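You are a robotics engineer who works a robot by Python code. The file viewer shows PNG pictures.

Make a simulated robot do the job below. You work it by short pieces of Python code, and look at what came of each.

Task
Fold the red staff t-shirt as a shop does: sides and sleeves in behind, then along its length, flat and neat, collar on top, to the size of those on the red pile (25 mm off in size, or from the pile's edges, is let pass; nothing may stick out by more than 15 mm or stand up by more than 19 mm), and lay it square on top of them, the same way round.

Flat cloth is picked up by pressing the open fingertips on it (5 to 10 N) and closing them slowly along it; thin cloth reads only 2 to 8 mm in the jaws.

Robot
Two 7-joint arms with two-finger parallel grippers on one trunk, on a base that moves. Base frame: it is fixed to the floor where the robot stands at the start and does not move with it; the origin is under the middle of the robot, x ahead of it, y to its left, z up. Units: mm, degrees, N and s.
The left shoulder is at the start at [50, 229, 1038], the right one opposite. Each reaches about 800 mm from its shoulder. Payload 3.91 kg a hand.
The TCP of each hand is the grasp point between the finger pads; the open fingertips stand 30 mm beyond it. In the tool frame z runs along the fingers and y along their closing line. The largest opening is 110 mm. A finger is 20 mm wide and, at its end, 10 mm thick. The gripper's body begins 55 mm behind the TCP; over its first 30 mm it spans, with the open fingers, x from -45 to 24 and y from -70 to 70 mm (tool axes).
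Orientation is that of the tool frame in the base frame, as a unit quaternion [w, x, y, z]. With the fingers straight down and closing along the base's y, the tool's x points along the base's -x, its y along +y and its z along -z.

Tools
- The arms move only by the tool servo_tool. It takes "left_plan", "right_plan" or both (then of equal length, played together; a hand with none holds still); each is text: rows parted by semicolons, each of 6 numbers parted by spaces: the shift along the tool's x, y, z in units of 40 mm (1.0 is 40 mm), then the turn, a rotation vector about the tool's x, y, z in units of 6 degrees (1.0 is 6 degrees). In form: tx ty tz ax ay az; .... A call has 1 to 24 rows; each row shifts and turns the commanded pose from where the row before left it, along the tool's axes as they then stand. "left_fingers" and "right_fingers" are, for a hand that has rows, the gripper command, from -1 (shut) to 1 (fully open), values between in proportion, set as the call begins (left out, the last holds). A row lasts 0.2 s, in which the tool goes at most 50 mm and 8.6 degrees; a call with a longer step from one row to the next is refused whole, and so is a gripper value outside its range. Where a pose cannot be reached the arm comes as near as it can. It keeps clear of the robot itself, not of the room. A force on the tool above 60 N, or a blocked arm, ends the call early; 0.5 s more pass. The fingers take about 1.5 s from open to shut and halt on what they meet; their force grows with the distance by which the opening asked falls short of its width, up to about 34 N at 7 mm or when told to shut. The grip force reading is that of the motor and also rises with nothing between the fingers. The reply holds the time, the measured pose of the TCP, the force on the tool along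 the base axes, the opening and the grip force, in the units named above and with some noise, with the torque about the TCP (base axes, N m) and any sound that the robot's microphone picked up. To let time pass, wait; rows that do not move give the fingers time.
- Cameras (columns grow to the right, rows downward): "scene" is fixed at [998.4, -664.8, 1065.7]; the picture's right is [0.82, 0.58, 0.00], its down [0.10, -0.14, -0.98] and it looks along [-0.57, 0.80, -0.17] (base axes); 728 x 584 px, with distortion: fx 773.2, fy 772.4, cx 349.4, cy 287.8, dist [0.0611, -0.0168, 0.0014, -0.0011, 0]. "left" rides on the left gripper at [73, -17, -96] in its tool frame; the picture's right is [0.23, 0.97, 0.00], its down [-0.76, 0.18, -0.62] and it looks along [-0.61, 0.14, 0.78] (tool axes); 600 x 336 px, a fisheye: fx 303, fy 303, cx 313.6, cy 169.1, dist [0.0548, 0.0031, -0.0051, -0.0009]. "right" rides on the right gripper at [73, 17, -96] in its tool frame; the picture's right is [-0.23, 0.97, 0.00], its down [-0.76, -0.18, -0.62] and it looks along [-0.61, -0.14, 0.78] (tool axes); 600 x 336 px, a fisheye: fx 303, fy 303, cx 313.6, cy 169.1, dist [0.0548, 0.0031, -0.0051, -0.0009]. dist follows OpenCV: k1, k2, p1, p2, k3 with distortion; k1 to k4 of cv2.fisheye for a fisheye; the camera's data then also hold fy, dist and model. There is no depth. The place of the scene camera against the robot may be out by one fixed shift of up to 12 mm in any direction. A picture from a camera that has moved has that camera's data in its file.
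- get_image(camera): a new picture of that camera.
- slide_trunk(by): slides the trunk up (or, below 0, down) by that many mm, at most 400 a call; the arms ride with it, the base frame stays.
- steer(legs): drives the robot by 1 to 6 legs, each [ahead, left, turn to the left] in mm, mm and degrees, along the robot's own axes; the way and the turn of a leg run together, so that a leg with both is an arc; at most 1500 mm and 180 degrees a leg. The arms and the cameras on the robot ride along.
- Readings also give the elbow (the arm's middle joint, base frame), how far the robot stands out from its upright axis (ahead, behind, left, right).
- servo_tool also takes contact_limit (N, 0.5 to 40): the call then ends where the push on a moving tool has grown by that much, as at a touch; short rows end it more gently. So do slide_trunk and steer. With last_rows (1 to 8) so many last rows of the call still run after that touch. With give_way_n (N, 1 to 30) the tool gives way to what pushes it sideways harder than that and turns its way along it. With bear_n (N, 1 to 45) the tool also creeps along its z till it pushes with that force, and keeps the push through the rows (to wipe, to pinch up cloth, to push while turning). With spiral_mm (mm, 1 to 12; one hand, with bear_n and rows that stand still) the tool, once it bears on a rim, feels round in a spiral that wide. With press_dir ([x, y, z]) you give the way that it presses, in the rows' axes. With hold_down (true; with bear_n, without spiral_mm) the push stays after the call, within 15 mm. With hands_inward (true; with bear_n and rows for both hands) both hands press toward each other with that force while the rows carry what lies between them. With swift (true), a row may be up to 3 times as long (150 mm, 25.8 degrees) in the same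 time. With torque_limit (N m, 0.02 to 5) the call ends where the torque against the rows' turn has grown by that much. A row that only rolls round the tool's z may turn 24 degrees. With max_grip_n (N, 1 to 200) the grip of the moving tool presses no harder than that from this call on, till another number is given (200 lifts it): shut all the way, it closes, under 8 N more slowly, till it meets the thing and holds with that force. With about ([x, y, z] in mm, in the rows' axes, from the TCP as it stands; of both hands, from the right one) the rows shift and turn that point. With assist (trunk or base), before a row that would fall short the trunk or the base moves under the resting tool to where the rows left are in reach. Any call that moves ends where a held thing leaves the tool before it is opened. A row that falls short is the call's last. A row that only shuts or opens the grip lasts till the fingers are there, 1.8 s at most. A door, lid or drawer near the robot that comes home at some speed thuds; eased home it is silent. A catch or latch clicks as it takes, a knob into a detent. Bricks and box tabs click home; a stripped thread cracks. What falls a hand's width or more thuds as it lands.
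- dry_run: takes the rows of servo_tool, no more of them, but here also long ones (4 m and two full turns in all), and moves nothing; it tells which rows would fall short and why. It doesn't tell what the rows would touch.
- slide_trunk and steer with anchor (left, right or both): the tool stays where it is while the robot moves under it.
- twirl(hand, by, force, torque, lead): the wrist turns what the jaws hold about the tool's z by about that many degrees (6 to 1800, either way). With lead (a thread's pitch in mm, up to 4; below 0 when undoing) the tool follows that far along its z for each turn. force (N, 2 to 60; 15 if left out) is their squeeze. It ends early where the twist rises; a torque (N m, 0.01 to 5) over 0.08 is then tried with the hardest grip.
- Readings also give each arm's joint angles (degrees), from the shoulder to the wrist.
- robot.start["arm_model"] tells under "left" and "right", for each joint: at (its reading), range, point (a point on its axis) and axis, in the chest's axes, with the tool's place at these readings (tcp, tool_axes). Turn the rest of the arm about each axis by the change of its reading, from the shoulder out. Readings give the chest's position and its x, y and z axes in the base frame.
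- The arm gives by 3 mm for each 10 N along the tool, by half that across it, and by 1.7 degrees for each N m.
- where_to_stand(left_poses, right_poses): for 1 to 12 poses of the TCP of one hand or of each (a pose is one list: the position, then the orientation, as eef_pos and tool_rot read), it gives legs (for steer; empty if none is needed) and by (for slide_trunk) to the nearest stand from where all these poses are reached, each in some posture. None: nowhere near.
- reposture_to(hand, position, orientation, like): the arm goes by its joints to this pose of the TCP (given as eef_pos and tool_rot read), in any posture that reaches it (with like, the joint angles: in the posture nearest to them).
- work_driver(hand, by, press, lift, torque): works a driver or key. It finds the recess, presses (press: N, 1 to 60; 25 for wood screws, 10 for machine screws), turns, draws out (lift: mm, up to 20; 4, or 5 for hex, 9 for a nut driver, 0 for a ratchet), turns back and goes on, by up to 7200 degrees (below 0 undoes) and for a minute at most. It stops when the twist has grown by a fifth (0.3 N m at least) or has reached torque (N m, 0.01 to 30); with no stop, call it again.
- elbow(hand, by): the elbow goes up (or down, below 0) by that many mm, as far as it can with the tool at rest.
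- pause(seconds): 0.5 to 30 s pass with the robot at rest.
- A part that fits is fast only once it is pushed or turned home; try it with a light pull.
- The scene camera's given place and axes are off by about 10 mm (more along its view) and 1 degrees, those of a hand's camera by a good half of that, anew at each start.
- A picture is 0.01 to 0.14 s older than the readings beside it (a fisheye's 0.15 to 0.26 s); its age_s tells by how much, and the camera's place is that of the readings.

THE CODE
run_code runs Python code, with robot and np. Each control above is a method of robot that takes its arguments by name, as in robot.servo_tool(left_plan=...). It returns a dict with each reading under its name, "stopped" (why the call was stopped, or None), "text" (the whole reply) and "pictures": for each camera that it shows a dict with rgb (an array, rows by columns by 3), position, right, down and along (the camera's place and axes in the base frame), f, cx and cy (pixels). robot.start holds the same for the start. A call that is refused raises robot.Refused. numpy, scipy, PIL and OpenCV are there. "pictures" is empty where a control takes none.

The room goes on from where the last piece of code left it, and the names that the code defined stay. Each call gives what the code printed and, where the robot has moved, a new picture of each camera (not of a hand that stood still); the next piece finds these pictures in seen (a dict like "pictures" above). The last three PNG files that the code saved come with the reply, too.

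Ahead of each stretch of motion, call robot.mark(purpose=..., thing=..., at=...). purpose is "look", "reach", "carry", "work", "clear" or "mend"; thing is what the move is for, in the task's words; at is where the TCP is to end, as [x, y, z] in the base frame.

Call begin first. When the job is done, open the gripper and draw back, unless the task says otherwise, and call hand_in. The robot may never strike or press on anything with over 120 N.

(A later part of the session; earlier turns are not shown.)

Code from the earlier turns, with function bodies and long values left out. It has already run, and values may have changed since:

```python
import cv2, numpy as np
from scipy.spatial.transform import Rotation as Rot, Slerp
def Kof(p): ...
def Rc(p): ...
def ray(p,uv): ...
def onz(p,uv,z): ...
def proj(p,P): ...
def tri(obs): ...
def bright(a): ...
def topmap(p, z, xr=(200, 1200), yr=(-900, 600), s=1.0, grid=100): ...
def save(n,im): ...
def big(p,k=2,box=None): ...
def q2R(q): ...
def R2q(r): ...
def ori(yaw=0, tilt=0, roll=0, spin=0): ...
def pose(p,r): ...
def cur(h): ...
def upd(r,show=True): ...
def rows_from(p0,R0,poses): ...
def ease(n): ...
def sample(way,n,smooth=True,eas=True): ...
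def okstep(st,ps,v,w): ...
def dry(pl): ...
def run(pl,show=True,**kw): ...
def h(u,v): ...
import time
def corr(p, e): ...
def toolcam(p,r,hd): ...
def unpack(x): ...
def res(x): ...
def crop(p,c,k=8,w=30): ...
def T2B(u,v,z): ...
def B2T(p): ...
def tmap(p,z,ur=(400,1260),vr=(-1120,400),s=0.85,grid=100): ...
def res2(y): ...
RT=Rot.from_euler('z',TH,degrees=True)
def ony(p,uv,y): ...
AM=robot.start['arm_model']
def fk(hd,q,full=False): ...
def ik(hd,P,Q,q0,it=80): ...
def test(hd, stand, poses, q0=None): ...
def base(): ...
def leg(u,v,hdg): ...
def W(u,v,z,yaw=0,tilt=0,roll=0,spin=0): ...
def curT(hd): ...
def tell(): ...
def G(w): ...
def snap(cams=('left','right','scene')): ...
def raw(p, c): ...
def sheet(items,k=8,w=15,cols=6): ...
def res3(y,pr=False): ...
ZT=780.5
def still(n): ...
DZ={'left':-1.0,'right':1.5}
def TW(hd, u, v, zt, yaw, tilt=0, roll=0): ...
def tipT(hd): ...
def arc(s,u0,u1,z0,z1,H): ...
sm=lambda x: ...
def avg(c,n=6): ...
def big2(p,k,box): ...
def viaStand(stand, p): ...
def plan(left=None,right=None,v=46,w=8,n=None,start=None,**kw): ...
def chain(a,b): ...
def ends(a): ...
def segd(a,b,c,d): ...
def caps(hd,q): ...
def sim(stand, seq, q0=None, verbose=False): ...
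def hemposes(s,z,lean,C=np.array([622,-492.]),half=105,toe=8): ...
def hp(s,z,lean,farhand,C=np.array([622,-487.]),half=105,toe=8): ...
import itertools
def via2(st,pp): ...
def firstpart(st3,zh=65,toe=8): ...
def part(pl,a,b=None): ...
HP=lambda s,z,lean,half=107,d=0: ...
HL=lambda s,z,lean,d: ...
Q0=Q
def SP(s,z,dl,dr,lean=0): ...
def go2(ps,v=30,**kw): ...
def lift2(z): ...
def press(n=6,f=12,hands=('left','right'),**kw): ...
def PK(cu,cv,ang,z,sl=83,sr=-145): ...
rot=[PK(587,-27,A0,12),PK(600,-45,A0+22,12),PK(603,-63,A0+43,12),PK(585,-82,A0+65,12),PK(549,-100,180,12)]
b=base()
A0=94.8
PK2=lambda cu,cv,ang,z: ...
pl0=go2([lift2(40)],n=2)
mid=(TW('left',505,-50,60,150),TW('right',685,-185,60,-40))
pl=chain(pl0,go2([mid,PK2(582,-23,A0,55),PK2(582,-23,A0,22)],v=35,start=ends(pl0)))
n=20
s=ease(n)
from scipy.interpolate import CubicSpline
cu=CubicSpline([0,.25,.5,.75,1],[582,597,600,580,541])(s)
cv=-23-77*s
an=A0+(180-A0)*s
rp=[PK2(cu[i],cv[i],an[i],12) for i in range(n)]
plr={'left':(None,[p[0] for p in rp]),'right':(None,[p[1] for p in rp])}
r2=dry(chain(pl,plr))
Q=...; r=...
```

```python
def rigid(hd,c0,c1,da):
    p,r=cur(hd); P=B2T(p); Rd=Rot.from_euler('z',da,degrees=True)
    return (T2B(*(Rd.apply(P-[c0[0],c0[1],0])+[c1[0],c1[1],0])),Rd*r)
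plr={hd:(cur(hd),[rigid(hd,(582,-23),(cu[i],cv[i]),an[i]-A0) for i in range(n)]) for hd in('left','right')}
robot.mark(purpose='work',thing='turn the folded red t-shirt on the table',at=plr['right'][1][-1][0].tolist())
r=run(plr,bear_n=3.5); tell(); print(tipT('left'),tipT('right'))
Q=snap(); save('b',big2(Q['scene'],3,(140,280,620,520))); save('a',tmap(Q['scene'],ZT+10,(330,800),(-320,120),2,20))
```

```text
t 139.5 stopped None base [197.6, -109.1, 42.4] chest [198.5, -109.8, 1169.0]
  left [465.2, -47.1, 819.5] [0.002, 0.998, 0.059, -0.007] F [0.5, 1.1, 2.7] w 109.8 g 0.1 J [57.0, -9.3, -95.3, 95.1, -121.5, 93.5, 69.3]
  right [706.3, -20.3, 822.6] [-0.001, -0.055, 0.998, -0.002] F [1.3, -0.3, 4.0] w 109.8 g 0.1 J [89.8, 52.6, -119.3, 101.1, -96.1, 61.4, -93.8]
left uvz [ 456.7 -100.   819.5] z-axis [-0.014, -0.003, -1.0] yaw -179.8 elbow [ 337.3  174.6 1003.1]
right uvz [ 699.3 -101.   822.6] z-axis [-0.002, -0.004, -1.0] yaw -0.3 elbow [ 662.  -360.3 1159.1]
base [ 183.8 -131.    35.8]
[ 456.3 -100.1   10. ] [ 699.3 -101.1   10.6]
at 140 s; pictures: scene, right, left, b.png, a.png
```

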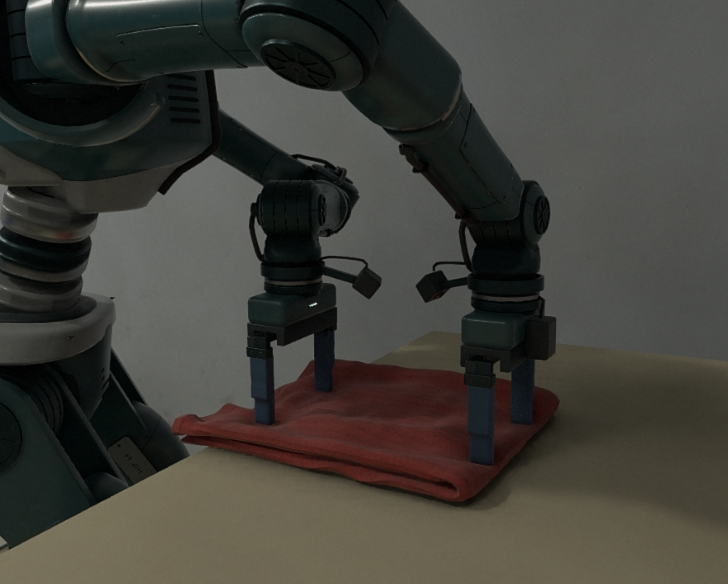

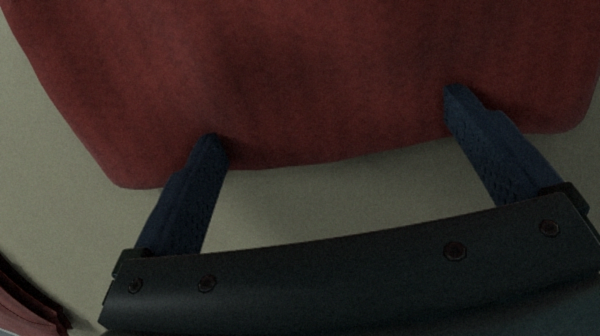

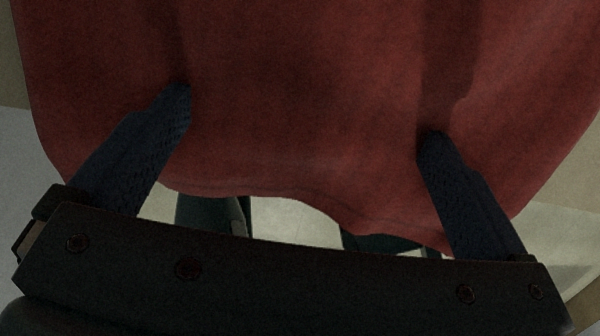

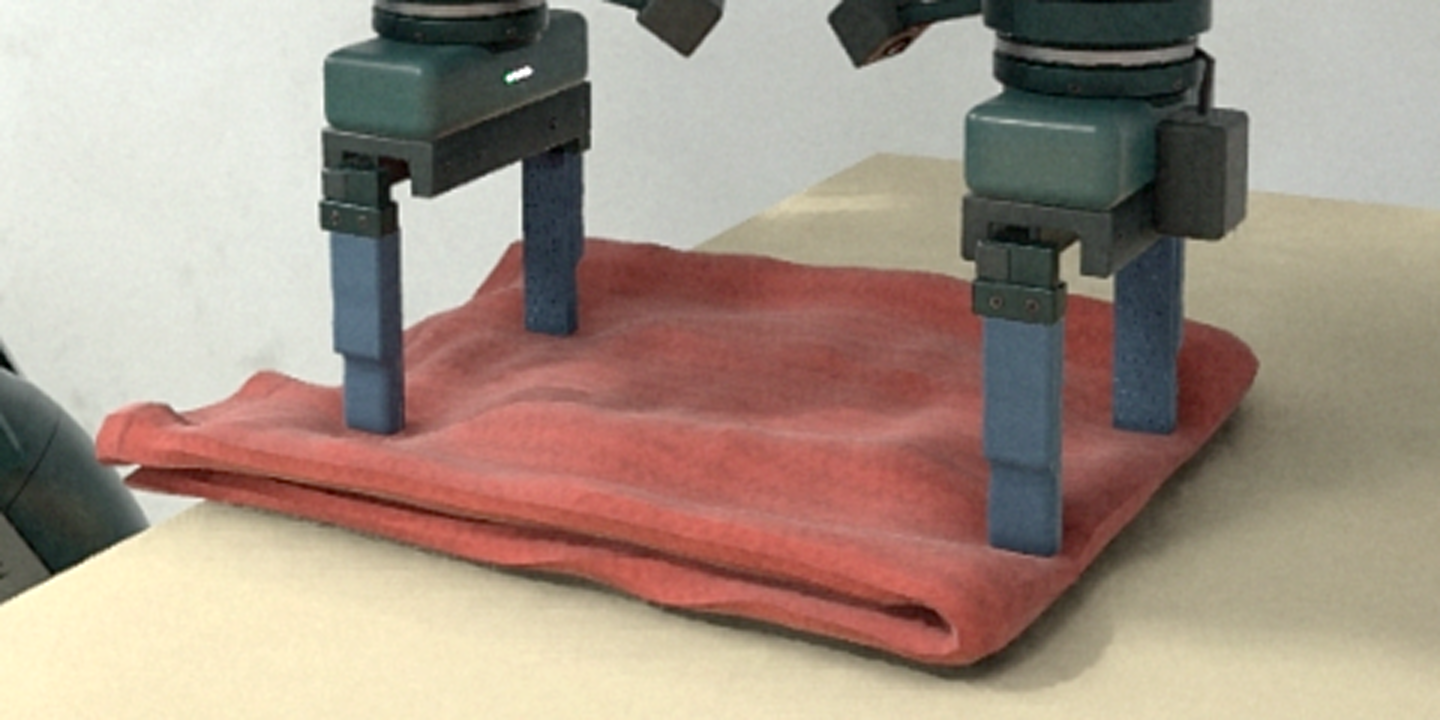

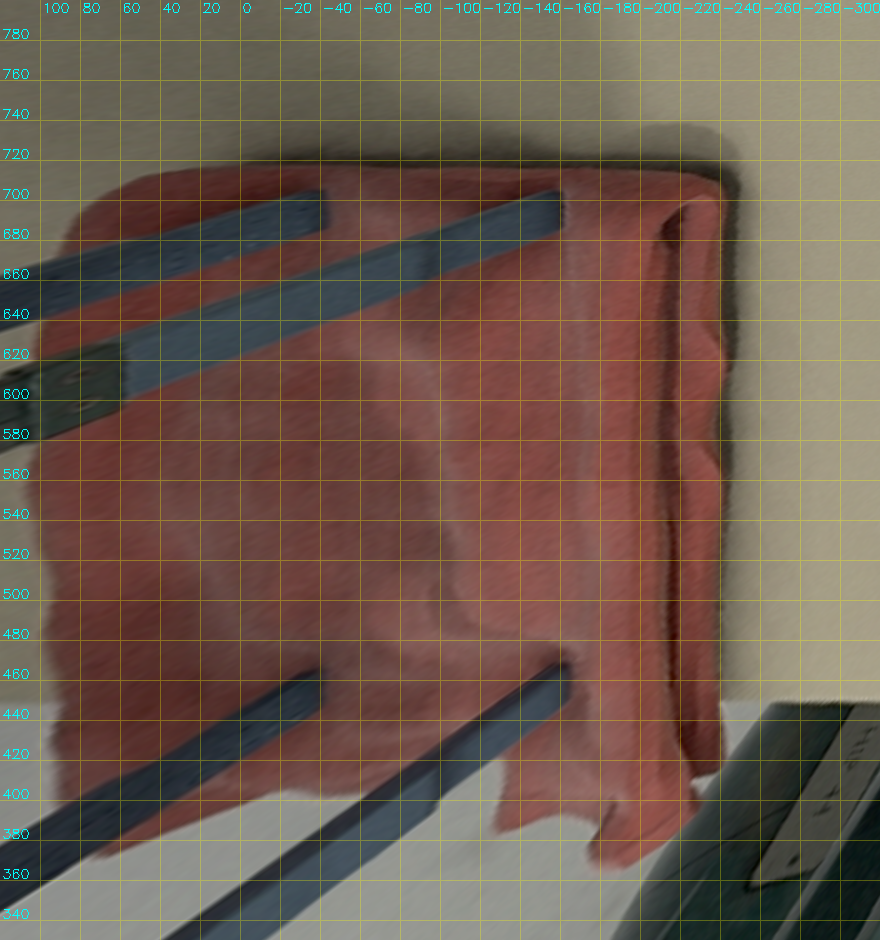

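```python
def FR(u,v,z,Y,P,psi=20,toe=4,half=106):
    F=Rot.from_euler('z',Y,degrees=True)*Rot.from_euler('y',P,degrees=True); f,l,m=F.as_matrix().T; out=[]
    for hd,sg in(('left',1),('right',-1)):
        a=np.radians(psi+sg*toe); zt=f*np.cos(a)-l*np.sin(a); xt=-sg*(l*np.cos(a)+f*np.sin(a)); yt=np.cross(zt,xt)
        o=RT*Rot.from_matrix(np.c_[xt,yt,zt]); tip=np.array([u,v,ZT+z+DZ[hd]])+sg*half*l
        out.append((T2B(*tip)-30*o.apply([0,0,1]),o))
    return tuple(out)
def gseq(psi): return [FR(330,-100,90,0,60,psi),FR(350,-100,35,0,25,psi),FR(424,-100,10,0,20,psi),FR(440,-100,120,0,40,psi),FR(470,-100,280,0,70,psi),FR(500,-100,420,0,90,psi)]
def lseq(psi): return [FR(842,-800,420,90,115,psi),FR(842,-800,370,90,120,psi),FR(842,-740,270,90,125,psi),FR(842,-670,160,90,130,psi),FR(842,-619,62,90,132,psi),FR(842,-570,90,90,132,psi)]
qg={'left':[80,50,-100,100,-100,70,-45],'right':[80,50,-100,100,-100,70,-45]}
for psi in(10,25):
  for hdg,u,v,ch in itertools.product((20,35),(235,265),(-780,-700,-620),(1168,)):
    we,wm,wc,em,_=sim((u,v,hdg,ch),lseq(psi),q0={'left':[90,10,-100,70,-90,90,30],'right':[110,40,-110,70,-80,90,-90]})
    print('lay',psi,hdg,u,v,ch,'err %.1f margin %.0f clear %.0f elbow %.0f'%(we,wm,wc,em))
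for psi in(10,25):
  for hdg,u,v in itertools.product((0,15),(-140,-60),(-100,-20)):
    we,wm,wc,em,_=sim((u,v,hdg,1168),gseq(psi),q0=qg)
    print('grasp',psi,hdg,u,v,'err %.1f margin %.0f clear %.0f elbow %.0f'%(we,wm,wc,em))
```

```text
lay 10 20 235 -780 1168 err 176.2 margin 1 clear -65 elbow 3
lay 10 20 235 -700 1168 err 126.4 margin 1 clear -64 elbow 3
lay 10 20 235 -620 1168 err 116.5 margin 1 clear -39 elbow 3
lay 10 20 265 -780 1168 err 160.5 margin 1 clear -69 elbow 3
lay 10 20 265 -700 1168 err 1237.7 margin 1 clear -61 elbow 3
lay 10 20 265 -620 1168 err 101.9 margin 1 clear -22 elbow 3
lay 10 35 235 -780 1168 err 1293.6 margin 1 clear -14 elbow 3
lay 10 35 235 -700 1168 err 157.4 margin 1 clear 3 elbow 3
lay 10 35 235 -620 1168 err 286.9 margin 1 clear 9 elbow 3
lay 10 35 265 -780 1168 err 101.8 margin 1 clear -1 elbow 3
lay 10 35 265 -700 1168 err 127.2 margin 1 clear 7 elbow 3
lay 10 35 265 -620 1168 err 233.4 margin 1 clear 22 elbow 17
lay 25 20 235 -780 1168 err 141.4 margin 1 clear -55 elbow 5
lay 25 20 235 -700 1168 err 87.7 margin 1 clear -31 elbow 3
lay 25 20 235 -620 1168 err 77.3 margin 1 clear -17 elbow 3
lay 25 20 265 -780 1168 err 143.2 margin 1 clear -9 elbow 3
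lay 25 20 265 -700 1168 err 69.3 margin 1 clear -2 elbow 3
lay 25 20 265 -620 1168 err 40.1 margin 1 clear -11 elbow 3
lay 25 35 235 -780 1168 err 80.7 margin 1 clear 12 elbow 3
lay 25 35 235 -700 1168 err 96.4 margin 1 clear 25 elbow 3
lay 25 35 235 -620 1168 err 213.1 margin 1 clear 44 elbow 34
lay 25 35 265 -780 1168 err 58.5 margin 5 clear 33 elbow 7
lay 25 35 265 -700 1168 err 50.4 margin 1 clear 31 elbow 17
lay 25 35 265 -620 1168 err 173.1 margin 1 clear 47 elbow 49
grasp 10 0 -140 -100 err 233.1 margin 1 clear -12 elbow 3
grasp 10 0 -140 -20 err 196.9 margin 1 clear -14 elbow 6
grasp 10 0 -60 -100 err 113.1 margin 1 clear -7 elbow 39
grasp 10 0 -60 -20 err 152.7 margin 1 clear -14 elbow 42
grasp 10 15 -140 -100 err 153.3 margin 1 clear 16 elbow 17
grasp 10 15 -140 -20 err 138.7 margin 1 clear -13 elbow 4
grasp 10 15 -60 -100 err 180.9 margin 1 clear -5 elbow 20
grasp 10 15 -60 -20 err 105.0 margin 1 clear -15 elbow 17
grasp 25 0 -140 -100 err 43.2 margin 2 clear 54 elbow 6
grasp 25 0 -140 -20 err 37.3 margin 1 clear 54 elbow 3
grasp 25 0 -60 -100 err 1.7 margin 1 clear 53 elbow 31
grasp 25 0 -60 -20 err 200.0 margin 1 clear 51 elbow 46
grasp 25 15 -140 -100 err 69.6 margin 1 clear 54 elbow 8
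grasp 25 15 -140 -20 err 65.1 margin 1 clear 52 elbow 7
grasp 25 15 -60 -100 err 7.5 margin 1 clear 50 elbow 13
grasp 25 15 -60 -20 err 34.1 margin 1 clear 41 elbow 17
at 140 s; pictures: none, as the robot has not moved
```

```python
def bfk(hd,q):
    m=AM[hd]; N=len(q); Rm=np.tile(np.eye(3),(N,1,1)); t=np.zeros((N,3)); pts=[];ax=[]
    for i in range(7):
        a=np.array(m['axis'][i]);a=a/np.linalg.norm(a);p=np.array(m['point'][i])
        pts.append(Rm@p+t);ax.append(Rm@a)
        K=np.array([[0,-a[2],a[1]],[a[2],0,-a[0]],[-a[1],a[0],0]]); th=np.radians(q[:,i]-m['at'][i])[:,None,None]
        Ri=np.eye(3)+np.sin(th)*K+(1-np.cos(th))*(K@K)
        t=np.einsum('nij,nj->ni',Rm,p-Ri@p)+t; Rm=Rm@Ri
    return Rm@np.array(m['tcp'])+t,Rm@np.array(m['tool_axes']).T,np.stack(pts,1),np.stack(ax,1)
def bik(hd,P,Qm,q,it=50):
    rg=np.array(AM[hd]['range']);mid=rg.mean(1);half=(rg[:,1]-rg[:,0])/2; q=q.copy()
    for k in range(it):
        p,r,pts,ax=bfk(hd,q); D=Qm@r.transpose(0,2,1)
        w=0.5*np.stack([D[:,2,1]-D[:,1,2],D[:,0,2]-D[:,2,0],D[:,1,0]-D[:,0,1]],1)
        e=np.c_[P-p,200*w]; J=np.concatenate([np.cross(ax,p[:,None]-pts),200*ax],2).transpose(0,2,1)
        x=(q-mid)/half; Wt=1/(1+30*x**16); Wt[:,3]=np.where(x[:,3]<0,1,Wt[:,3]); JW=J*Wt[:,None,:]
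        Jp=JW.transpose(0,2,1)@np.linalg.inv(JW@J.transpose(0,2,1)+100*np.eye(6))
        g=-x**7*0.1*(k<it-12); g[:,3]=0
        dq=np.einsum('nij,nj->ni',Jp,e-np.einsum('nij,nj->ni',J,g))+g
        dq*=np.minimum(1,0.15/np.maximum(np.abs(dq).max(1),1e-9))[:,None]; q=np.clip(q+np.degrees(dq),rg[:,0]+1,rg[:,1]-1)
    return q,np.linalg.norm(e,axis=1)
def bcaps(hd,q):
    p,r,pts,ax=bfk(hd,q); z=r[:,:,2]; y=r[:,:,1]; cam=p+r@np.array([80,-17 if hd=='left' else 17,-100.])
    return [(pts[:,1],pts[:,3],48),(pts[:,3],pts[:,5],42),(pts[:,5],p-95*z,42),(p-75*z-40*y,p-75*z+40*y,32),(cam,cam,22)]
def bclear(ql,qr):
    t=np.linspace(0,1,6)[None,:,None]; c=np.full(len(ql),999.)
    for a in bcaps('left',ql):
        A=a[0][:,None]+(a[1]-a[0])[:,None]*t
        for b in bcaps('right',qr):
            B=b[0][:,None]+(b[1]-b[0])[:,None]*t
            c=np.minimum(c,np.linalg.norm(A[:,:,None]-B[:,None],axis=3).min((1,2))-a[2]-b[2])
    return c
def bsim(stands,seq,q0):
    Sx=np.array(stands,float); N=len(Sx); Rb=Rot.from_euler('z',Sx[:,2:3],degrees=True).as_matrix().transpose(0,2,1)
    q={hd:np.tile(np.array(q0[hd],float),(N,1)) for hd in q0}; ER=[];CL=[];MG=[];QS=[]
    for j,ps in enumerate(seq):
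        er=np.zeros(N);mg=np.full(N,99.)
        for hd,(p,o) in zip(('left','right'),ps):
            P=np.einsum('nij,nj->ni',Rb,B2T(p)-Sx[:,[0,1,3]]); q[hd],e=bik(hd,P,Rb@(RT.inv()*o).as_matrix(),q[hd],70 if j==0 else 35)
            rg=np.array(AM[hd]['range']); m=np.minimum(q[hd]-rg[:,0],rg[:,1]-q[hd]); m[:,3]=np.minimum((q[hd][:,3]-12)/2,144-q[hd][:,3])
            er=np.maximum(er,e); mg=np.minimum(mg,m.min(1))
        ER.append(er);MG.append(mg);CL.append(bclear(q['left'],q['right']));QS.append(np.c_[q['left'],q['right']])
    return np.array(ER),np.array(MG),np.array(CL),np.array(QS)
def lseq(psi,toe,P0=128,P1=125): return [FR(842,-830,385,90,P0,psi,toe),FR(842,-825,345,90,P0,psi,toe),FR(842,-740,270,90,(P0+P1)/2,psi,toe),FR(842,-670,170,90,P1,psi,toe),FR(842,-619,62,90,P1,psi,toe),FR(842,-580,100,90,P1-8,psi,toe)]
ql0={'left':[90,10,-100,70,-90,90,30],'right':[110,40,-110,70,-80,90,-90]}
stands=list(itertools.product((230,250,270),range(-760,-559,40),(15,25,35,45),(1080,1130,1180)))
t0=time.time()
for psi,toe in((20,4),(30,4),(40,2)):
    ER,MG,CL,QS=bsim(stands,lseq(psi,toe),ql0); sc=np.minimum(MG.min(0),CL.min(0)/2)-ER.max(0)
    for i in np.argsort(-sc)[:4]: print(psi,toe,stands[i],'err',ER[:,i],'mg',MG[:,i],'cl',CL[:,i])
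print(time.time()-t0)
```

```text
20 4 (270, -720, 35, 1180) err [0. 0. 0. 0. 0. 0.] mg [ 1.2  2.2 13.2 18.1  3.5  6. ] cl [42.8 47.7 47.7 47.6 47.6 47.6]
20 4 (270, -680, 25, 1130) err [0.  0.  0.  0.  0.5 1.2] mg [ 4.8  6.3 13.6 17.4 -2.2 -2.2] cl [ 2.6 23.2 47.7 47.6 41.6 41.6]
20 4 (270, -720, 35, 1130) err [5.5 0.  0.  0.  0.  0. ] mg [ 1.   1.9 11.  15.8 10.3  9.7] cl [24.7 40.1 47.7 47.6 47.6 47.6]
20 4 (270, -600, 15, 1180) err [0.  0.  0.  0.  5.7 2. ] mg [ 1.8  3.1 17.9 17.7 -4.3 -2.2] cl [-2.9 16.1 45.8 47.6 40.7 40.7]
30 4 (270, -760, 35, 1130) err [0. 0. 0. 0. 0. 0.] mg [ 8.6  9.9 13.7 17.9 11.1 10.2] cl [36.8 47.8 55.7 60.  55.2 54.8]
30 4 (270, -760, 35, 1080) err [0. 0. 0. 0. 0. 0.] mg [ 7.2  8.4 12.  16.  14.2 11.8] cl [18.7 33.7 51.  57.  55.6 54. ]
30 4 (270, -680, 25, 1130) err [0. 0. 0. 0. 0. 0.] mg [ 6.4  7.3 16.6 20.3 15.6 15.3] cl [14.4 28.9 50.  56.3 55.1 55.1]
30 4 (270, -680, 25, 1180) err [0. 0. 0. 0. 0. 0.] mg [ 6.4  7.1 18.2 22.3 11.2 12.5] cl [31.4 44.6 53.9 58.5 53.7 55. ]
40 2 (270, -720, 25, 1130) err [0. 0. 0. 0. 0. 0.] mg [13.2 13.8 19.1 22.3 17.6 17. ] cl [25.9 34.7 42.8 44.7 44.2 44. ]
40 2 (270, -720, 25, 1180) err [0. 0. 0. 0. 0. 0.] mg [12.8 13.3 20.1 20.2 13.1 13.8] cl [35.3 38.6 44.7 44.7 42.2 43. ]
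40 2 (270, -760, 35, 1130) err [0. 0. 0. 0. 0. 0.] mg [10.5 11.  15.5 19.3 20.6 20. ] cl [37.2 40.8 44.7 44.7 44.7 44.6]
40 2 (270, -760, 35, 1080) err [0. 0. 0. 0. 0. 0.] mg [10.5 11.1 14.4 17.9 22.3 21.4] cl [27.9 36.5 44.7 44.7 44.7 44.6]
1.6544923782348633
at 140 s; pictures: none, as the robot has not moved
```

```python
Sc=Q['scene']
def plane(stand,uv1,uv2):
    Rb=Rot.from_euler('z',-stand[2],degrees=True); o=Rb.apply(B2T(Sc['position'])-[stand[0],stand[1],0])
    d=Rb.apply(B2T(ray(Sc,[uv1,uv2]))); n=np.cross(d[0],d[1]); return n/np.linalg.norm(n),o,d
A=plane((72,-329,0.4),(1,343),(53,452)); B=plane((282.1,-265.6,-14.6),(172,340),(216,438)); C=plane((183.8,-131,35.8),(112,343),(147,412))
for z in(850,800,780,750,700):
    for X,Y in((A,B),(B,C),(A,C)):
        M=np.array([X[0],Y[0],[0,0,1]]); print(z,np.linalg.solve(M,[X[0]@X[1],Y[0]@Y[1],z]),end=' | ')
    print()
save('a',big2(Q['scene'],3,(0,260,300,584)))
for ps in [FR(842,-619,62,90,125,30,4)]:
    print(robot.where_to_stand(left_poses=[pose(*ps[0])],right_poses=[pose(*ps[1])])['text'])
for psi in(20,30):
    sq=lseq(psi,4); print(robot.where_to_stand(left_poses=[pose(*p[0]) for p in sq],right_poses=[pose(*p[1]) for p in sq])['text'])
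```

```text
850 [115.2  75.7 850. ] | 850 [-28.2 151.1 850. ] | 850 [-33.6 169.5 850. ] | 
800 [101.7 103.3 800. ] | 800 [-11.3 162.7 800. ] | 800 [-15.5 177.2 800. ] | 
780 [ 96.3 114.4 780. ] | 780 [ -4.5 167.4 780. ] | 780 [ -8.3 180.3 780. ] | 
750 [ 88.2 131.  750. ] | 750 [  5.6 174.4 750. ] | 750 [  2.5 185.  750. ] | 
700 [ 74.7 158.6 700. ] | 700 [ 22.6 186.  700. ] | 700 [ 20.6 192.7 700. ] | 
legs: [[-150.0, -300.0, 0.0], [0.0, 0.0, -15.0]]
by: -300.0
legs: None
by: None
legs: None
by: None
at 140 s; pictures: scene, a.png
```

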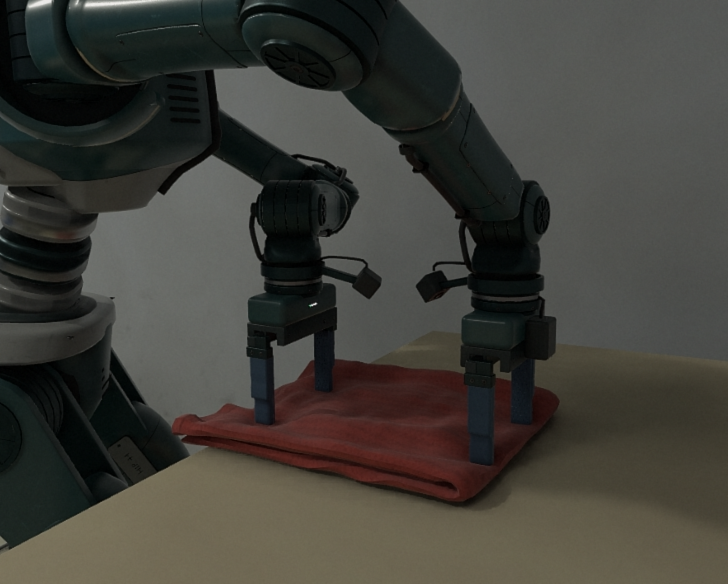

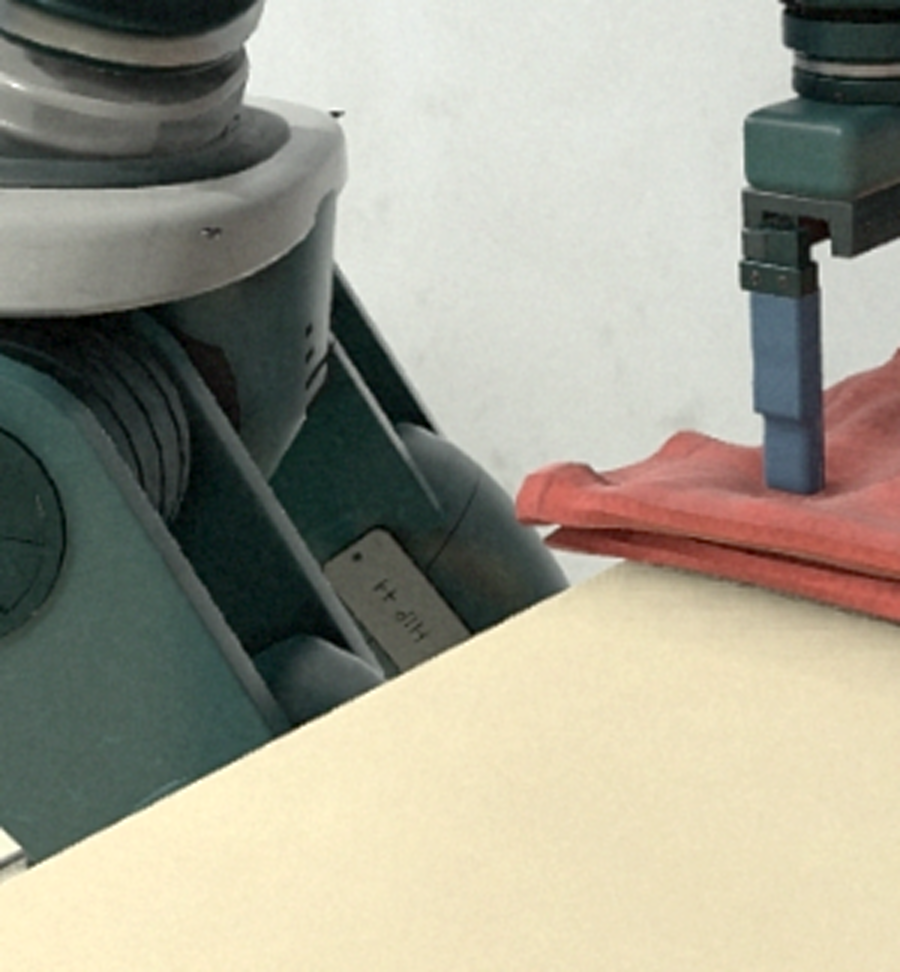

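```python
def onY(stand,uv,y):
    Rb=Rot.from_euler('z',-stand[2],degrees=True); o=Rb.apply(B2T(Sc['position'])-[stand[0],stand[1],0]); d=Rb.apply(B2T(ray(Sc,uv)))[0]
    return o+d*(y-o[1])/d[1]
cs=(183.8,-131,35.8)
for uv in[(145,404),(160,415),(175,433),(189,456)]: print(uv,[onY(cs,uv,y) for y in(110,135)])
for uv in[(50,400),(95,502),(100,472),(127,486)]: print('right',uv,[onY(cs,uv,y) for y in(-180,-135,-90)])
b=base()
for u in(960,1000,1040,1080):
    for v in(-500,-400):
        r=robot.where_to_stand(right_poses=[pose(*TW('right',u,v,60,0))]); lg=r.get('legs')
        if lg:
            d=Rot.from_euler('z',b[2],degrees=True).apply([lg[0][0],lg[0][1],0]); print(u,v,'stand',b[:2]+d[:2],b[2]+sum(l[2] for l in lg),'chest',1168+r['by'])
        else: print(u,v,r['text'].replace('\n',' '))
```

```text
(145, 404) [array([ 38.4, 110. , 722.6]), array([ 34.4, 135. , 714.6])]
(160, 415) [array([ 58. , 110. , 705.3]), array([ 54.5, 135. , 696.9])]
(175, 433) [array([ 77.4, 110. , 677.5]), array([ 74.3, 135. , 668.5])]
(189, 456) [array([ 95.3, 110. , 642. ]), array([ 92.6, 135. , 632.1])]
right (50, 400) [array([  -7. , -180. ,  824.9]), array([ -19.5, -135. ,  811.1]), array([-32.1, -90. , 797.2])]
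right (95, 502) [array([  29.7, -180. ,  713.1]), array([  19.3, -135. ,  692.8]), array([  8.8, -90. , 672.6])]
right (100, 472) [array([  36.5, -180. ,  745.2]), array([  26.5, -135. ,  726.8]), array([ 16.5, -90. , 708.4])]
right (127, 486) [array([  62.5, -180. ,  728.1]), array([  53.9, -135. ,  708.7]), array([ 45.4, -90. , 689.3])]
960 -500 stand [ 210.8 -296.5] 50.826003445167245 chest 1068.0
960 -400 stand [ 210.8 -296.5] 65.82600344516725 chest 1068.0
1000 -500 stand [ 210.8 -296.5] 65.82600344516725 chest 1068.0
1000 -400 stand [ 210.8 -296.5] 65.82600344516725 chest 1068.0
1040 -500 legs: None by: None
1040 -400 stand [ 237.8 -462. ] 95.82600344516725 chest 1068.0
1080 -500 legs: None by: None
1080 -400 legs: None by: None
at 140 s; pictures: scene
```

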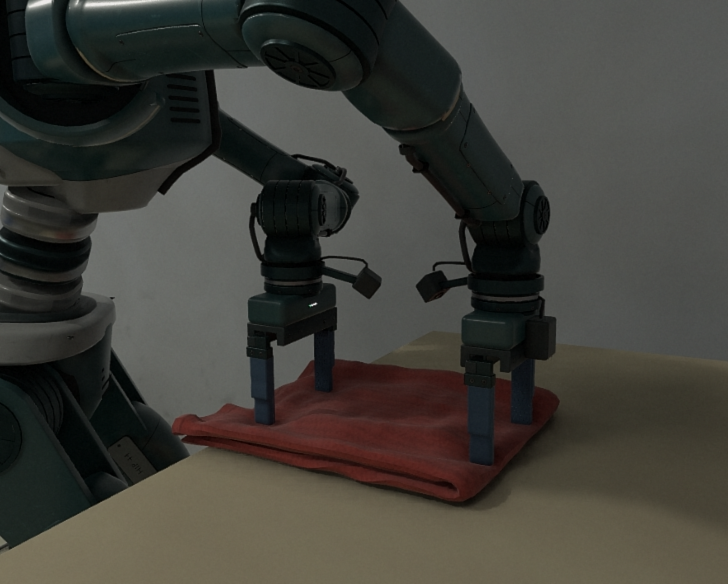

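```python
def gseq(psi,toe,P=25): return [FR(340,-100,110,0,70,psi,toe),FR(345,-100,40,0,P+5,psi,toe),FR(424,-100,10,0,P,psi,toe),FR(440,-100,120,0,45,psi,toe),FR(470,-100,280,0,75,psi,toe),FR(490,-100,410,0,92,psi,toe)]
qg={'left':[80,30,-100,100,-110,80,0],'right':[85,50,-110,100,-100,65,-45]}
stands=list(itertools.product((-160,-120,-80,-40,0,40),range(-180,141,40),(-30,-15,0,15,30),(1168,)))
for psi,toe,P in((30,4,25),(30,4,35),(35,3,30)):
    ER,MG,CL,QS=bsim(stands,gseq(psi,toe,P),qg); sc=np.minimum(MG.min(0),CL.min(0)/2)-ER.max(0)
    for i in np.argsort(-sc)[:6]: print(psi,toe,P,stands[i],'err',ER[:,i],'mg',MG[:,i],'cl',CL[:,i])
    print(np.round(QS[:,np.argmax(sc)]))
stands=list(itertools.product((260,275),range(-780,-659,20),(22,26,30,34),(1168,)))
for psi,toe in((30,4),(35,3)):
    ER,MG,CL,QS=bsim(stands,lseq(psi,toe,124,124),ql0); sc=np.minimum(MG.min(0),CL.min(0)/2)-ER.max(0)
    for i in np.argsort(-sc)[:4]: print(psi,toe,stands[i],'err',ER[:,i],'mg',MG[:,i],'cl',CL[:,i])
    print(np.round(QS[:,np.argmax(sc)]))
```

```text
30 4 25 (-40, -100, 0, 1168) err [0. 0. 0. 0. 0. 0.] mg [12.7  5.8  8.8 19.5 21.5  5.6] cl [67.8 67.3 67.2 67.5 67.9 68. ]
30 4 25 (-80, -20, 0, 1168) err [0. 0. 0. 0. 0. 0.] mg [22.4  6.3  5.3 19.1 21.3  5.5] cl [67.8 67.3 67.2 67.5 67.9 68. ]
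30 4 25 (-40, -180, 15, 1168) err [0. 0. 0. 0. 0. 0.] mg [22.6  6.6  6.1 16.7 19.2  4.8] cl [67.8 67.3 67.2 67.5 67.9 68. ]
30 4 25 (-40, -140, 15, 1168) err [0. 0. 0. 0. 0. 0.] mg [21.2  4.4  5.  15.7 18.9  6.1] cl [67.8 67.3 67.2 67.5 67.9 68. ]
30 4 25 (0, -180, 15, 1168) err [0. 0. 0. 0. 0. 0.] mg [18.9  5.   4.3 16.4 19.9  7.1] cl [67.8 67.3 67.2 67.5 67.9 68. ]
30 4 25 (-40, -60, 0, 1168) err [0. 0. 0. 0. 0. 0.] mg [13.3  4.2  6.7 19.4 21.5  7.4] cl [67.8 67.3 67.2 67.5 67.9 68. ]
[[  68.   64.  -90.  131. -116.   43.  -25.  102.   11. -119.  117. -102.   92.   21.]
 [ -24.   23.  -13.  126. -142.   34.  -98.   86.   -8. -141.  113. -134.  109.   64.]
 [ -10.   21.  -17.  108. -130.   27. -111.   78.   -1. -138.   97. -150.  105.   51.]
 [   9.   25.  -16.  122. -137.   68.  -74.   99.    9. -123.  109. -127.   95.   28.]
 [  63.   37.  -40.  101.  -96.   90.  -42.  121.   10. -116.   87.  -80.   94.  -19.]
 [ 105.   33.  -75.   68.  -59.   94.  -44.  131.   -6. -133.   45.  -51.  109.  -58.]]
30 4 35 (0, -140, 15, 1168) err [0. 0. 0. 0. 0. 0.] mg [16.1  8.6  7.6 15.  19.4  7.8] cl [67.8 67.5 67.4 67.5 67.9 68. ]
30 4 35 (-40, -60, 0, 1168) err [0. 0. 0. 0. 0. 0.] mg [13.3  9.5 12.1 19.3 21.5  7.4] cl [67.8 67.4 67.4 67.5 67.9 68. ]
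30 4 35 (-40, -20, 0, 1168) err [0. 0. 0. 0. 0. 0.] mg [15.1  7.2  9.6 15.4 21.2  8.5] cl [67.8 67.4 67.4 67.5 67.9 68. ]
30 4 35 (0, -180, 15, 1168) err [0. 0. 0. 0. 0. 0.] mg [18.9 10.3  8.9 16.4 19.9  7.1] cl [67.8 67.5 67.4 67.5 67.9 68. ]
30 4 35 (-40, -100, 15, 1168) err [0. 0. 0. 0. 0. 0.] mg [15.1  7.4  9.4 14.5 18.3  6.7] cl [67.8 67.5 67.4 67.5 67.9 68. ]
30 4 35 (40, -180, 15, 1168) err [0. 0. 0. 0. 0. 0.] mg [11.2  6.4  7.7 16.7 20.8  8.9] cl [67.8 67.5 67.4 67.5 67.9 68. ]
[[  70.   54.  -90.  127. -106.   45.  -39.  103.   14. -121.  128.  -96.   93.   41.]
 [   2.   44.  -40.  125. -140.   36.  -73.   88.   -6. -138.  121. -116.  106.   75.]
 [  11.   34.  -43.  106. -130.   30.  -89.   81.    5. -137.  109. -133.  107.   61.]
 [  25.   34.  -39.  117. -127.   57.  -70.  104.   12. -129.  122. -115.  100.   48.]
 [  70.   27.  -49.   95.  -92.   88.  -49.  128.   23. -120.  105.  -75.   96.   -2.]
 [ 107.   19.  -79.   60.  -53.   94.  -53.  142.   13. -133.   75.  -49.  107.  -37.]]
35 3 30 (0, -100, 0, 1168) err [0. 0. 0. 0. 0. 0.] mg [ 6.5  6.5  6.8 16.3 20.1  6.7] cl [55.5 55.  55.  55.2 55.5 55.6]
35 3 30 (-80, 20, 0, 1168) err [0. 0. 0. 0. 0. 0.] mg [19.4  8.8  8.5 19.6 19.4  6. ] cl [55.5 55.  55.  55.2 55.5 55.6]
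35 3 30 (-40, -60, 0, 1168) err [0. 0. 0. 0. 0. 0.] mg [14.3  6.7 10.6 16.9 19.5  5.7] cl [55.5 55.  55.  55.2 55.5 55.6]
35 3 30 (0, -140, 15, 1168) err [0. 0. 0. 0. 0. 0.] mg [19.   6.6  5.4 14.2 17.4  5.7] cl [55.5 55.1 55.  55.2 55.5 55.6]
35 3 30 (-40, 60, -15, 1168) err [0. 0. 0. 0. 0. 0.] mg [ 9.7  5.4  5.6  5.3 22.4  7.5] cl [55.5 55.  55.  55.2 55.5 55.6]
35 3 30 (-40, 20, -15, 1168) err [0. 0. 0. 0. 0. 0.] mg [ 6.3  9.1  8.  11.5 22.   5.2] cl [55.5 55.  55.  55.2 55.5 55.6]
[[  64.   69.  -90.  138. -119.   38.  -24.  104.    3. -122.  119.  -95.   93.   29.]
 [ -28.   33.  -16.  130. -140.   31.  -90.   87.  -14. -140.  114. -120.  108.   68.]
 [ -13.   30.  -20.  113. -128.   26. -103.   79.   -5. -138.   99. -138.  108.   53.]
 [   2.   30.  -14.  128. -132.   63.  -74.  103.    1. -128.  111. -116.   99.   38.]
 [  57.   40.  -34.  111.  -94.   89.  -39.  126.    7. -120.   93.  -76.   95.  -13.]
 [  98.   39.  -65.   82.  -61.   92.  -36.  137.   -5. -133.   60.  -50.  108.  -51.]]
30 4 (275, -680, 22, 1168) err [0. 0. 0. 0. 0. 0.] mg [ 8.   8.7 19.4 22.7 10.1 11.1] cl [27.9 41.6 52.6 56.9 52.  53. ]
30 4 (275, -760, 34, 1168) err [0. 0. 0. 0. 0. 0.] mg [ 9.7 10.3 16.  19.8  7.8  8.3] cl [48.4 52.4 59.8 62.4 54.5 55.3]
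30 4 (275, -700, 26, 1168) err [0. 0. 0. 0. 0. 0.] mg [ 7.6  8.2 18.2 21.6 11.5 12.3] cl [35.8 46.3 55.3 59.4 54.8 55.6]
30 4 (275, -720, 30, 1168) err [0. 0. 0. 0. 0. 0.] mg [ 7.   7.7 17.  20.7 12.6 13.2] cl [43.2 49.  57.7 61.7 57.2 58. ]
[[ 120.  -15.  -89.   80.  -91.   51.   95.  129.   37. -123.   78. -100.   99. -137.]
 [ 114.  -14.  -91.   84. -100.   51.  100.  124.   38. -121.   82. -103.   98. -132.]
 [ 106.   -0.  -98.  100. -112.   46.  104.  112.   26. -119.   75. -104.   96. -123.]
 [  90.   11. -103.  105. -129.   42.  102.   97.   14. -115.   61. -110.   92. -119.]
 [  67.   20.  -96.  100. -140.   39.   86.   80.   -2. -111.   32. -118.   85. -123.]
 [  75.   23.  -96.  106. -133.   47.   82.   84.   -2. -107.   34. -115.   84. -122.]]
35 3 (275, -700, 22, 1168) err [0. 0. 0. 0. 0. 0.] mg [11.4 12.  20.6 23.8 11.6 12.2] cl [32.6 39.4 47.9 51.4 45.9 46.7]
35 3 (275, -720, 26, 1168) err [0. 0. 0. 0. 0. 0.] mg [11.  11.6 19.3 22.6 12.6 13.1] cl [38.5 42.3 50.5 53.8 48.4 49.1]
35 3 (275, -740, 30, 1168) err [0. 0. 0. 0. 0. 0.] mg [10.6 11.1 18.  21.6 13.4 13.8] cl [41.2 45.  52.9 55.7 50.6 51.2]
35 3 (275, -760, 34, 1168) err [0. 0. 0. 0. 0. 0.] mg [10.  10.5 16.8 20.6 14.1 14.4] cl [43.8 47.5 55.1 55.7 52.5 53.1]
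[[ 118.  -12.  -88.   86. -100.   53.  102.  128.   37. -121.   84. -105.   97. -133.]
 [ 114.  -11.  -91.   90. -107.   52.  106.  123.   38. -119.   86. -108.   96. -128.]
 [ 104.    3.  -98.  105. -121.   48.  110.  112.   25. -118.   78. -109.   94. -119.]
 [  86.   15. -100.  109. -137.   45.  104.   96.   13. -115.   64. -115.   91. -115.]
 [  55.   23.  -84.  103. -146.   44.   78.   79.   -3. -113.   35. -122.   83. -119.]
 [  65.   27.  -87.  108. -140.   51.   77.   84.   -4. -109.   36. -119.   82. -117.]]
at 140 s; pictures: none, as the robot has not moved
```

```python
PSI,TOE,HF=33,3,100
GF=lambda u,v,z,Y,P: FR(u,v,z,Y,P,PSI,TOE,HF)
robot.mark(purpose='reach',thing='collar end of the folded red t-shirt',at=GF(345,-106,25,0,30)[1][0].tolist())
r=run(go2([lift2(70)],v=25),False)
Qt={c:avg(c,2) for c in('left','right','scene')}
lg=leg(-20,-130,12); r=upd(robot.steer(legs=[lg])); tell()
pl=go2([(TW('left',300,-110,100,135),TW('right',420,-265,110,-55)),GF(345,-106,100,0,62),GF(335,-106,40,0,36),GF(350,-106,10,0,30)],v=40); print(len(pl['left'][1]))
r=dry(pl)
more=go2([GF(424,-106,8,0,30),GF(440,-106,120,0,48),GF(470,-106,280,0,75),GF(490,-106,410,0,92)],start=ends(pl),v=45)
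r=dry(chain(pl,more))
save('a',tmap(Qt['scene'],ZT+10,(330,800),(-320,120),2,20)); save('b',big2(Qt['scene'],3,(140,280,620,520)))
```

```text
t 143.8 stopped None base [-6.9, -134.1, 19.5] chest [-4.5, -134.4, 1169.2]
  left [265.3, -182.3, 878.4] [-0.001, 0.99, -0.144, -0.008] F [0.1, 0.0, 0.5] w 109.8 g 0.1 J [62.6, -10.6, -90.3, 99.6, -115.0, 99.2, 72.6]
  right [496.7, -252.0, 880.6] [-0.003, 0.146, 0.989, -0.003] F [0.1, 0.1, 0.1] w 109.8 g 0.0 J [96.1, 55.8, -116.3, 105.6, -92.1, 69.1, -94.6]
left uvz [ 242.7 -211.5  878.4] z-axis [-0.015, 0.006, -1.0] yaw 156.9 elbow [ 256.5   85.6 1031.2]
right uvz [ 464.6 -307.2  880.6] z-axis [-0.007, -0.004, -1.0] yaw -23.4 elbow [ 317.9 -544.2 1181. ]
base [ -22.2 -132.4   12.9]
20
every row is in reach
every row is in reach
at 144 s; pictures: scene, right, left, a.png, b.png
```

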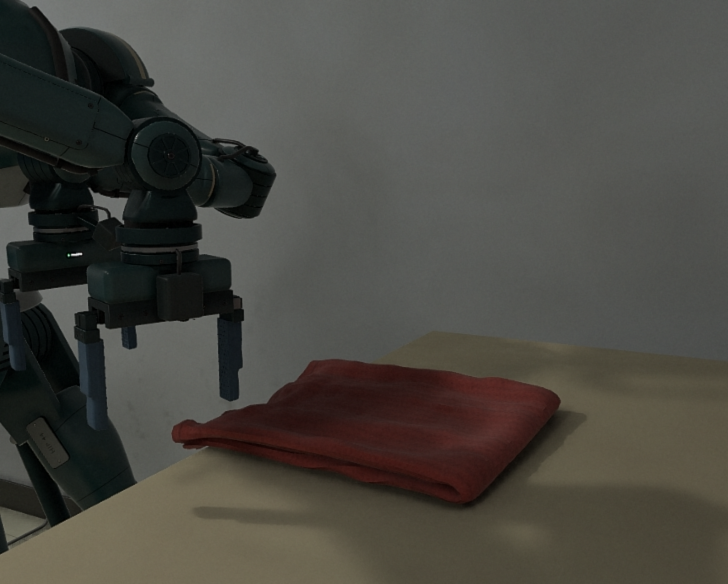

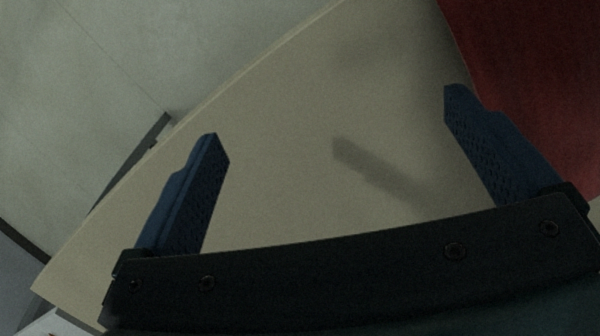

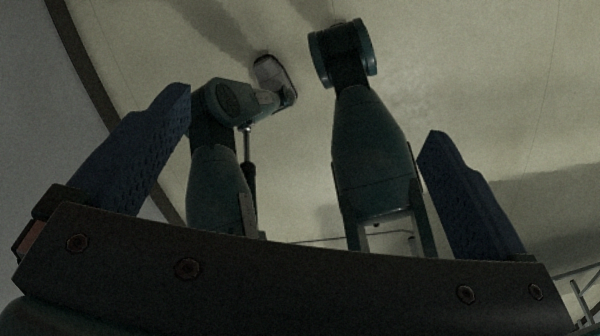

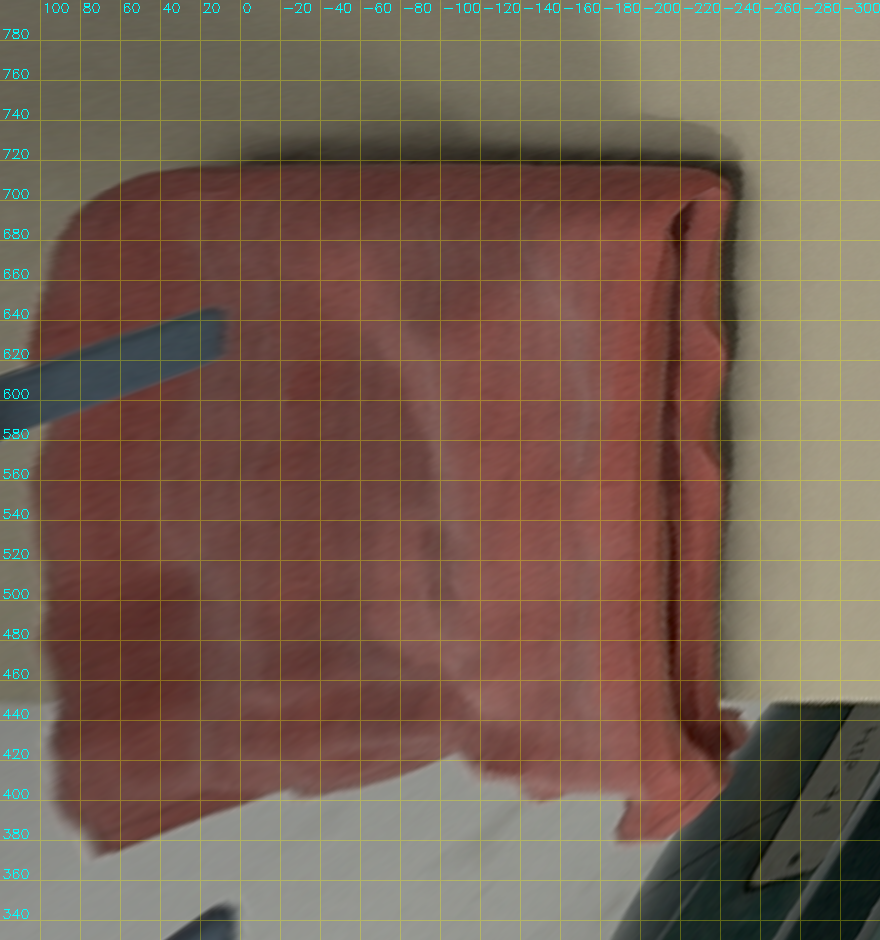

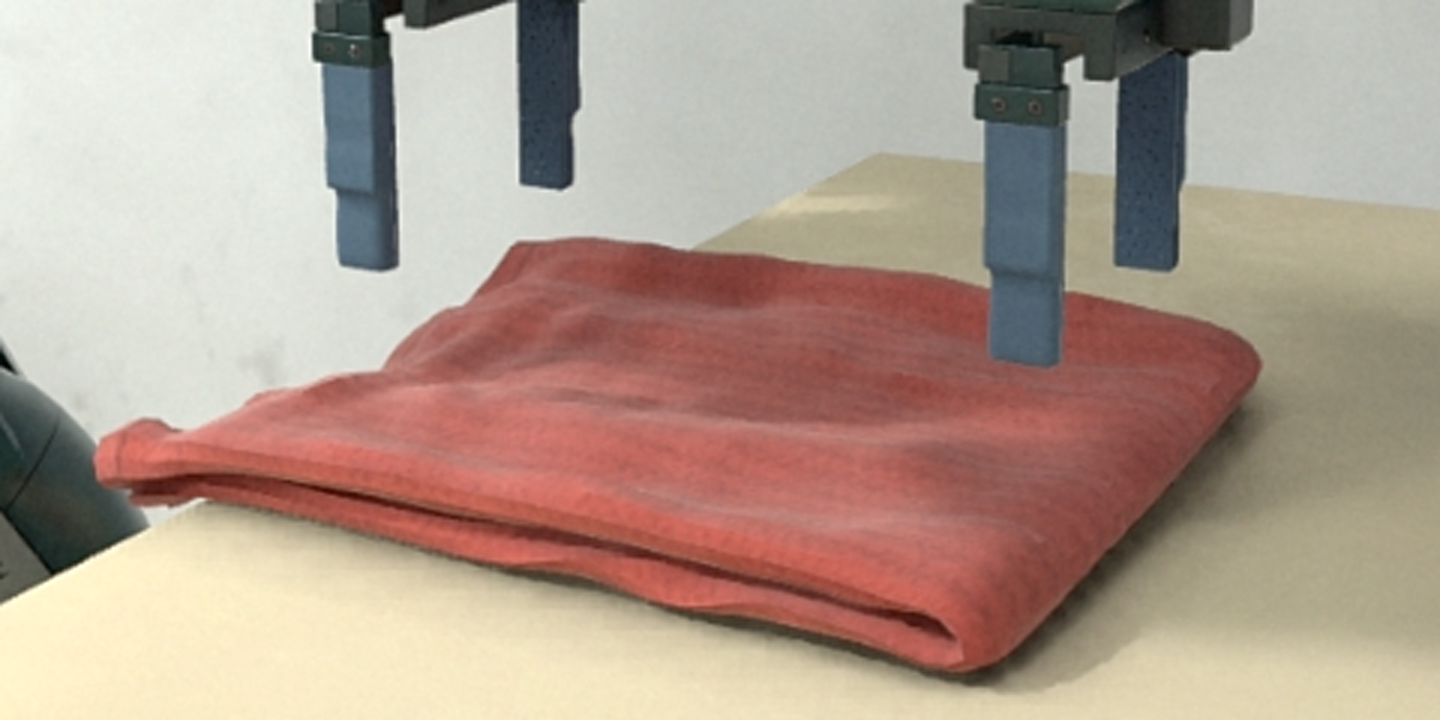

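```python
pl=go2([(TW('left',300,-110,100,135),TW('right',420,-265,110,-55)),GF(340,-106,100,0,62),GF(328,-106,40,0,36),GF(348,-106,8,0,30)],v=40)
r=dry(pl)
if 'fall short' not in r['text']:
    r=run(pl,left_fingers=G(80),right_fingers=G(80)); print(tipT('left'),tipT('right'))
    Q={c:avg(c,2) for c in('left','right','scene')}
    save('a',np.vstack([big2(Q['left'],2,(0,0,600,260)),big2(Q['right'],2,(0,0,600,260))])); save('b',big2(Q['scene'],4,(60,300,400,520)))
```

```text
every row is in reach
t 148.4 stopped None base [-5.5, -135.5, 19.5] chest [-4.8, -134.4, 1169.4]
  left [323.3, 49.4, 799.3] [0.177, -0.514, 0.663, -0.515] F [0.3, 0.0, 1.1] w 80.2 g 0.2 J [8.8, 46.2, -56.2, 114.5, -163.8, 14.2, -53.9]
  right [344.6, -153.1, 802.7] [0.49, 0.653, 0.538, 0.211] F [-0.1, 0.3, 0.0] w 80.2 g 0.0 J [79.1, -8.9, -143.4, 107.6, -122.0, 111.7, 75.5]
[347.9  -5.5   7.6] [ 347.3 -206.6    7.8]
at 148 s; pictures: scene, right, left, a.png, b.png
```

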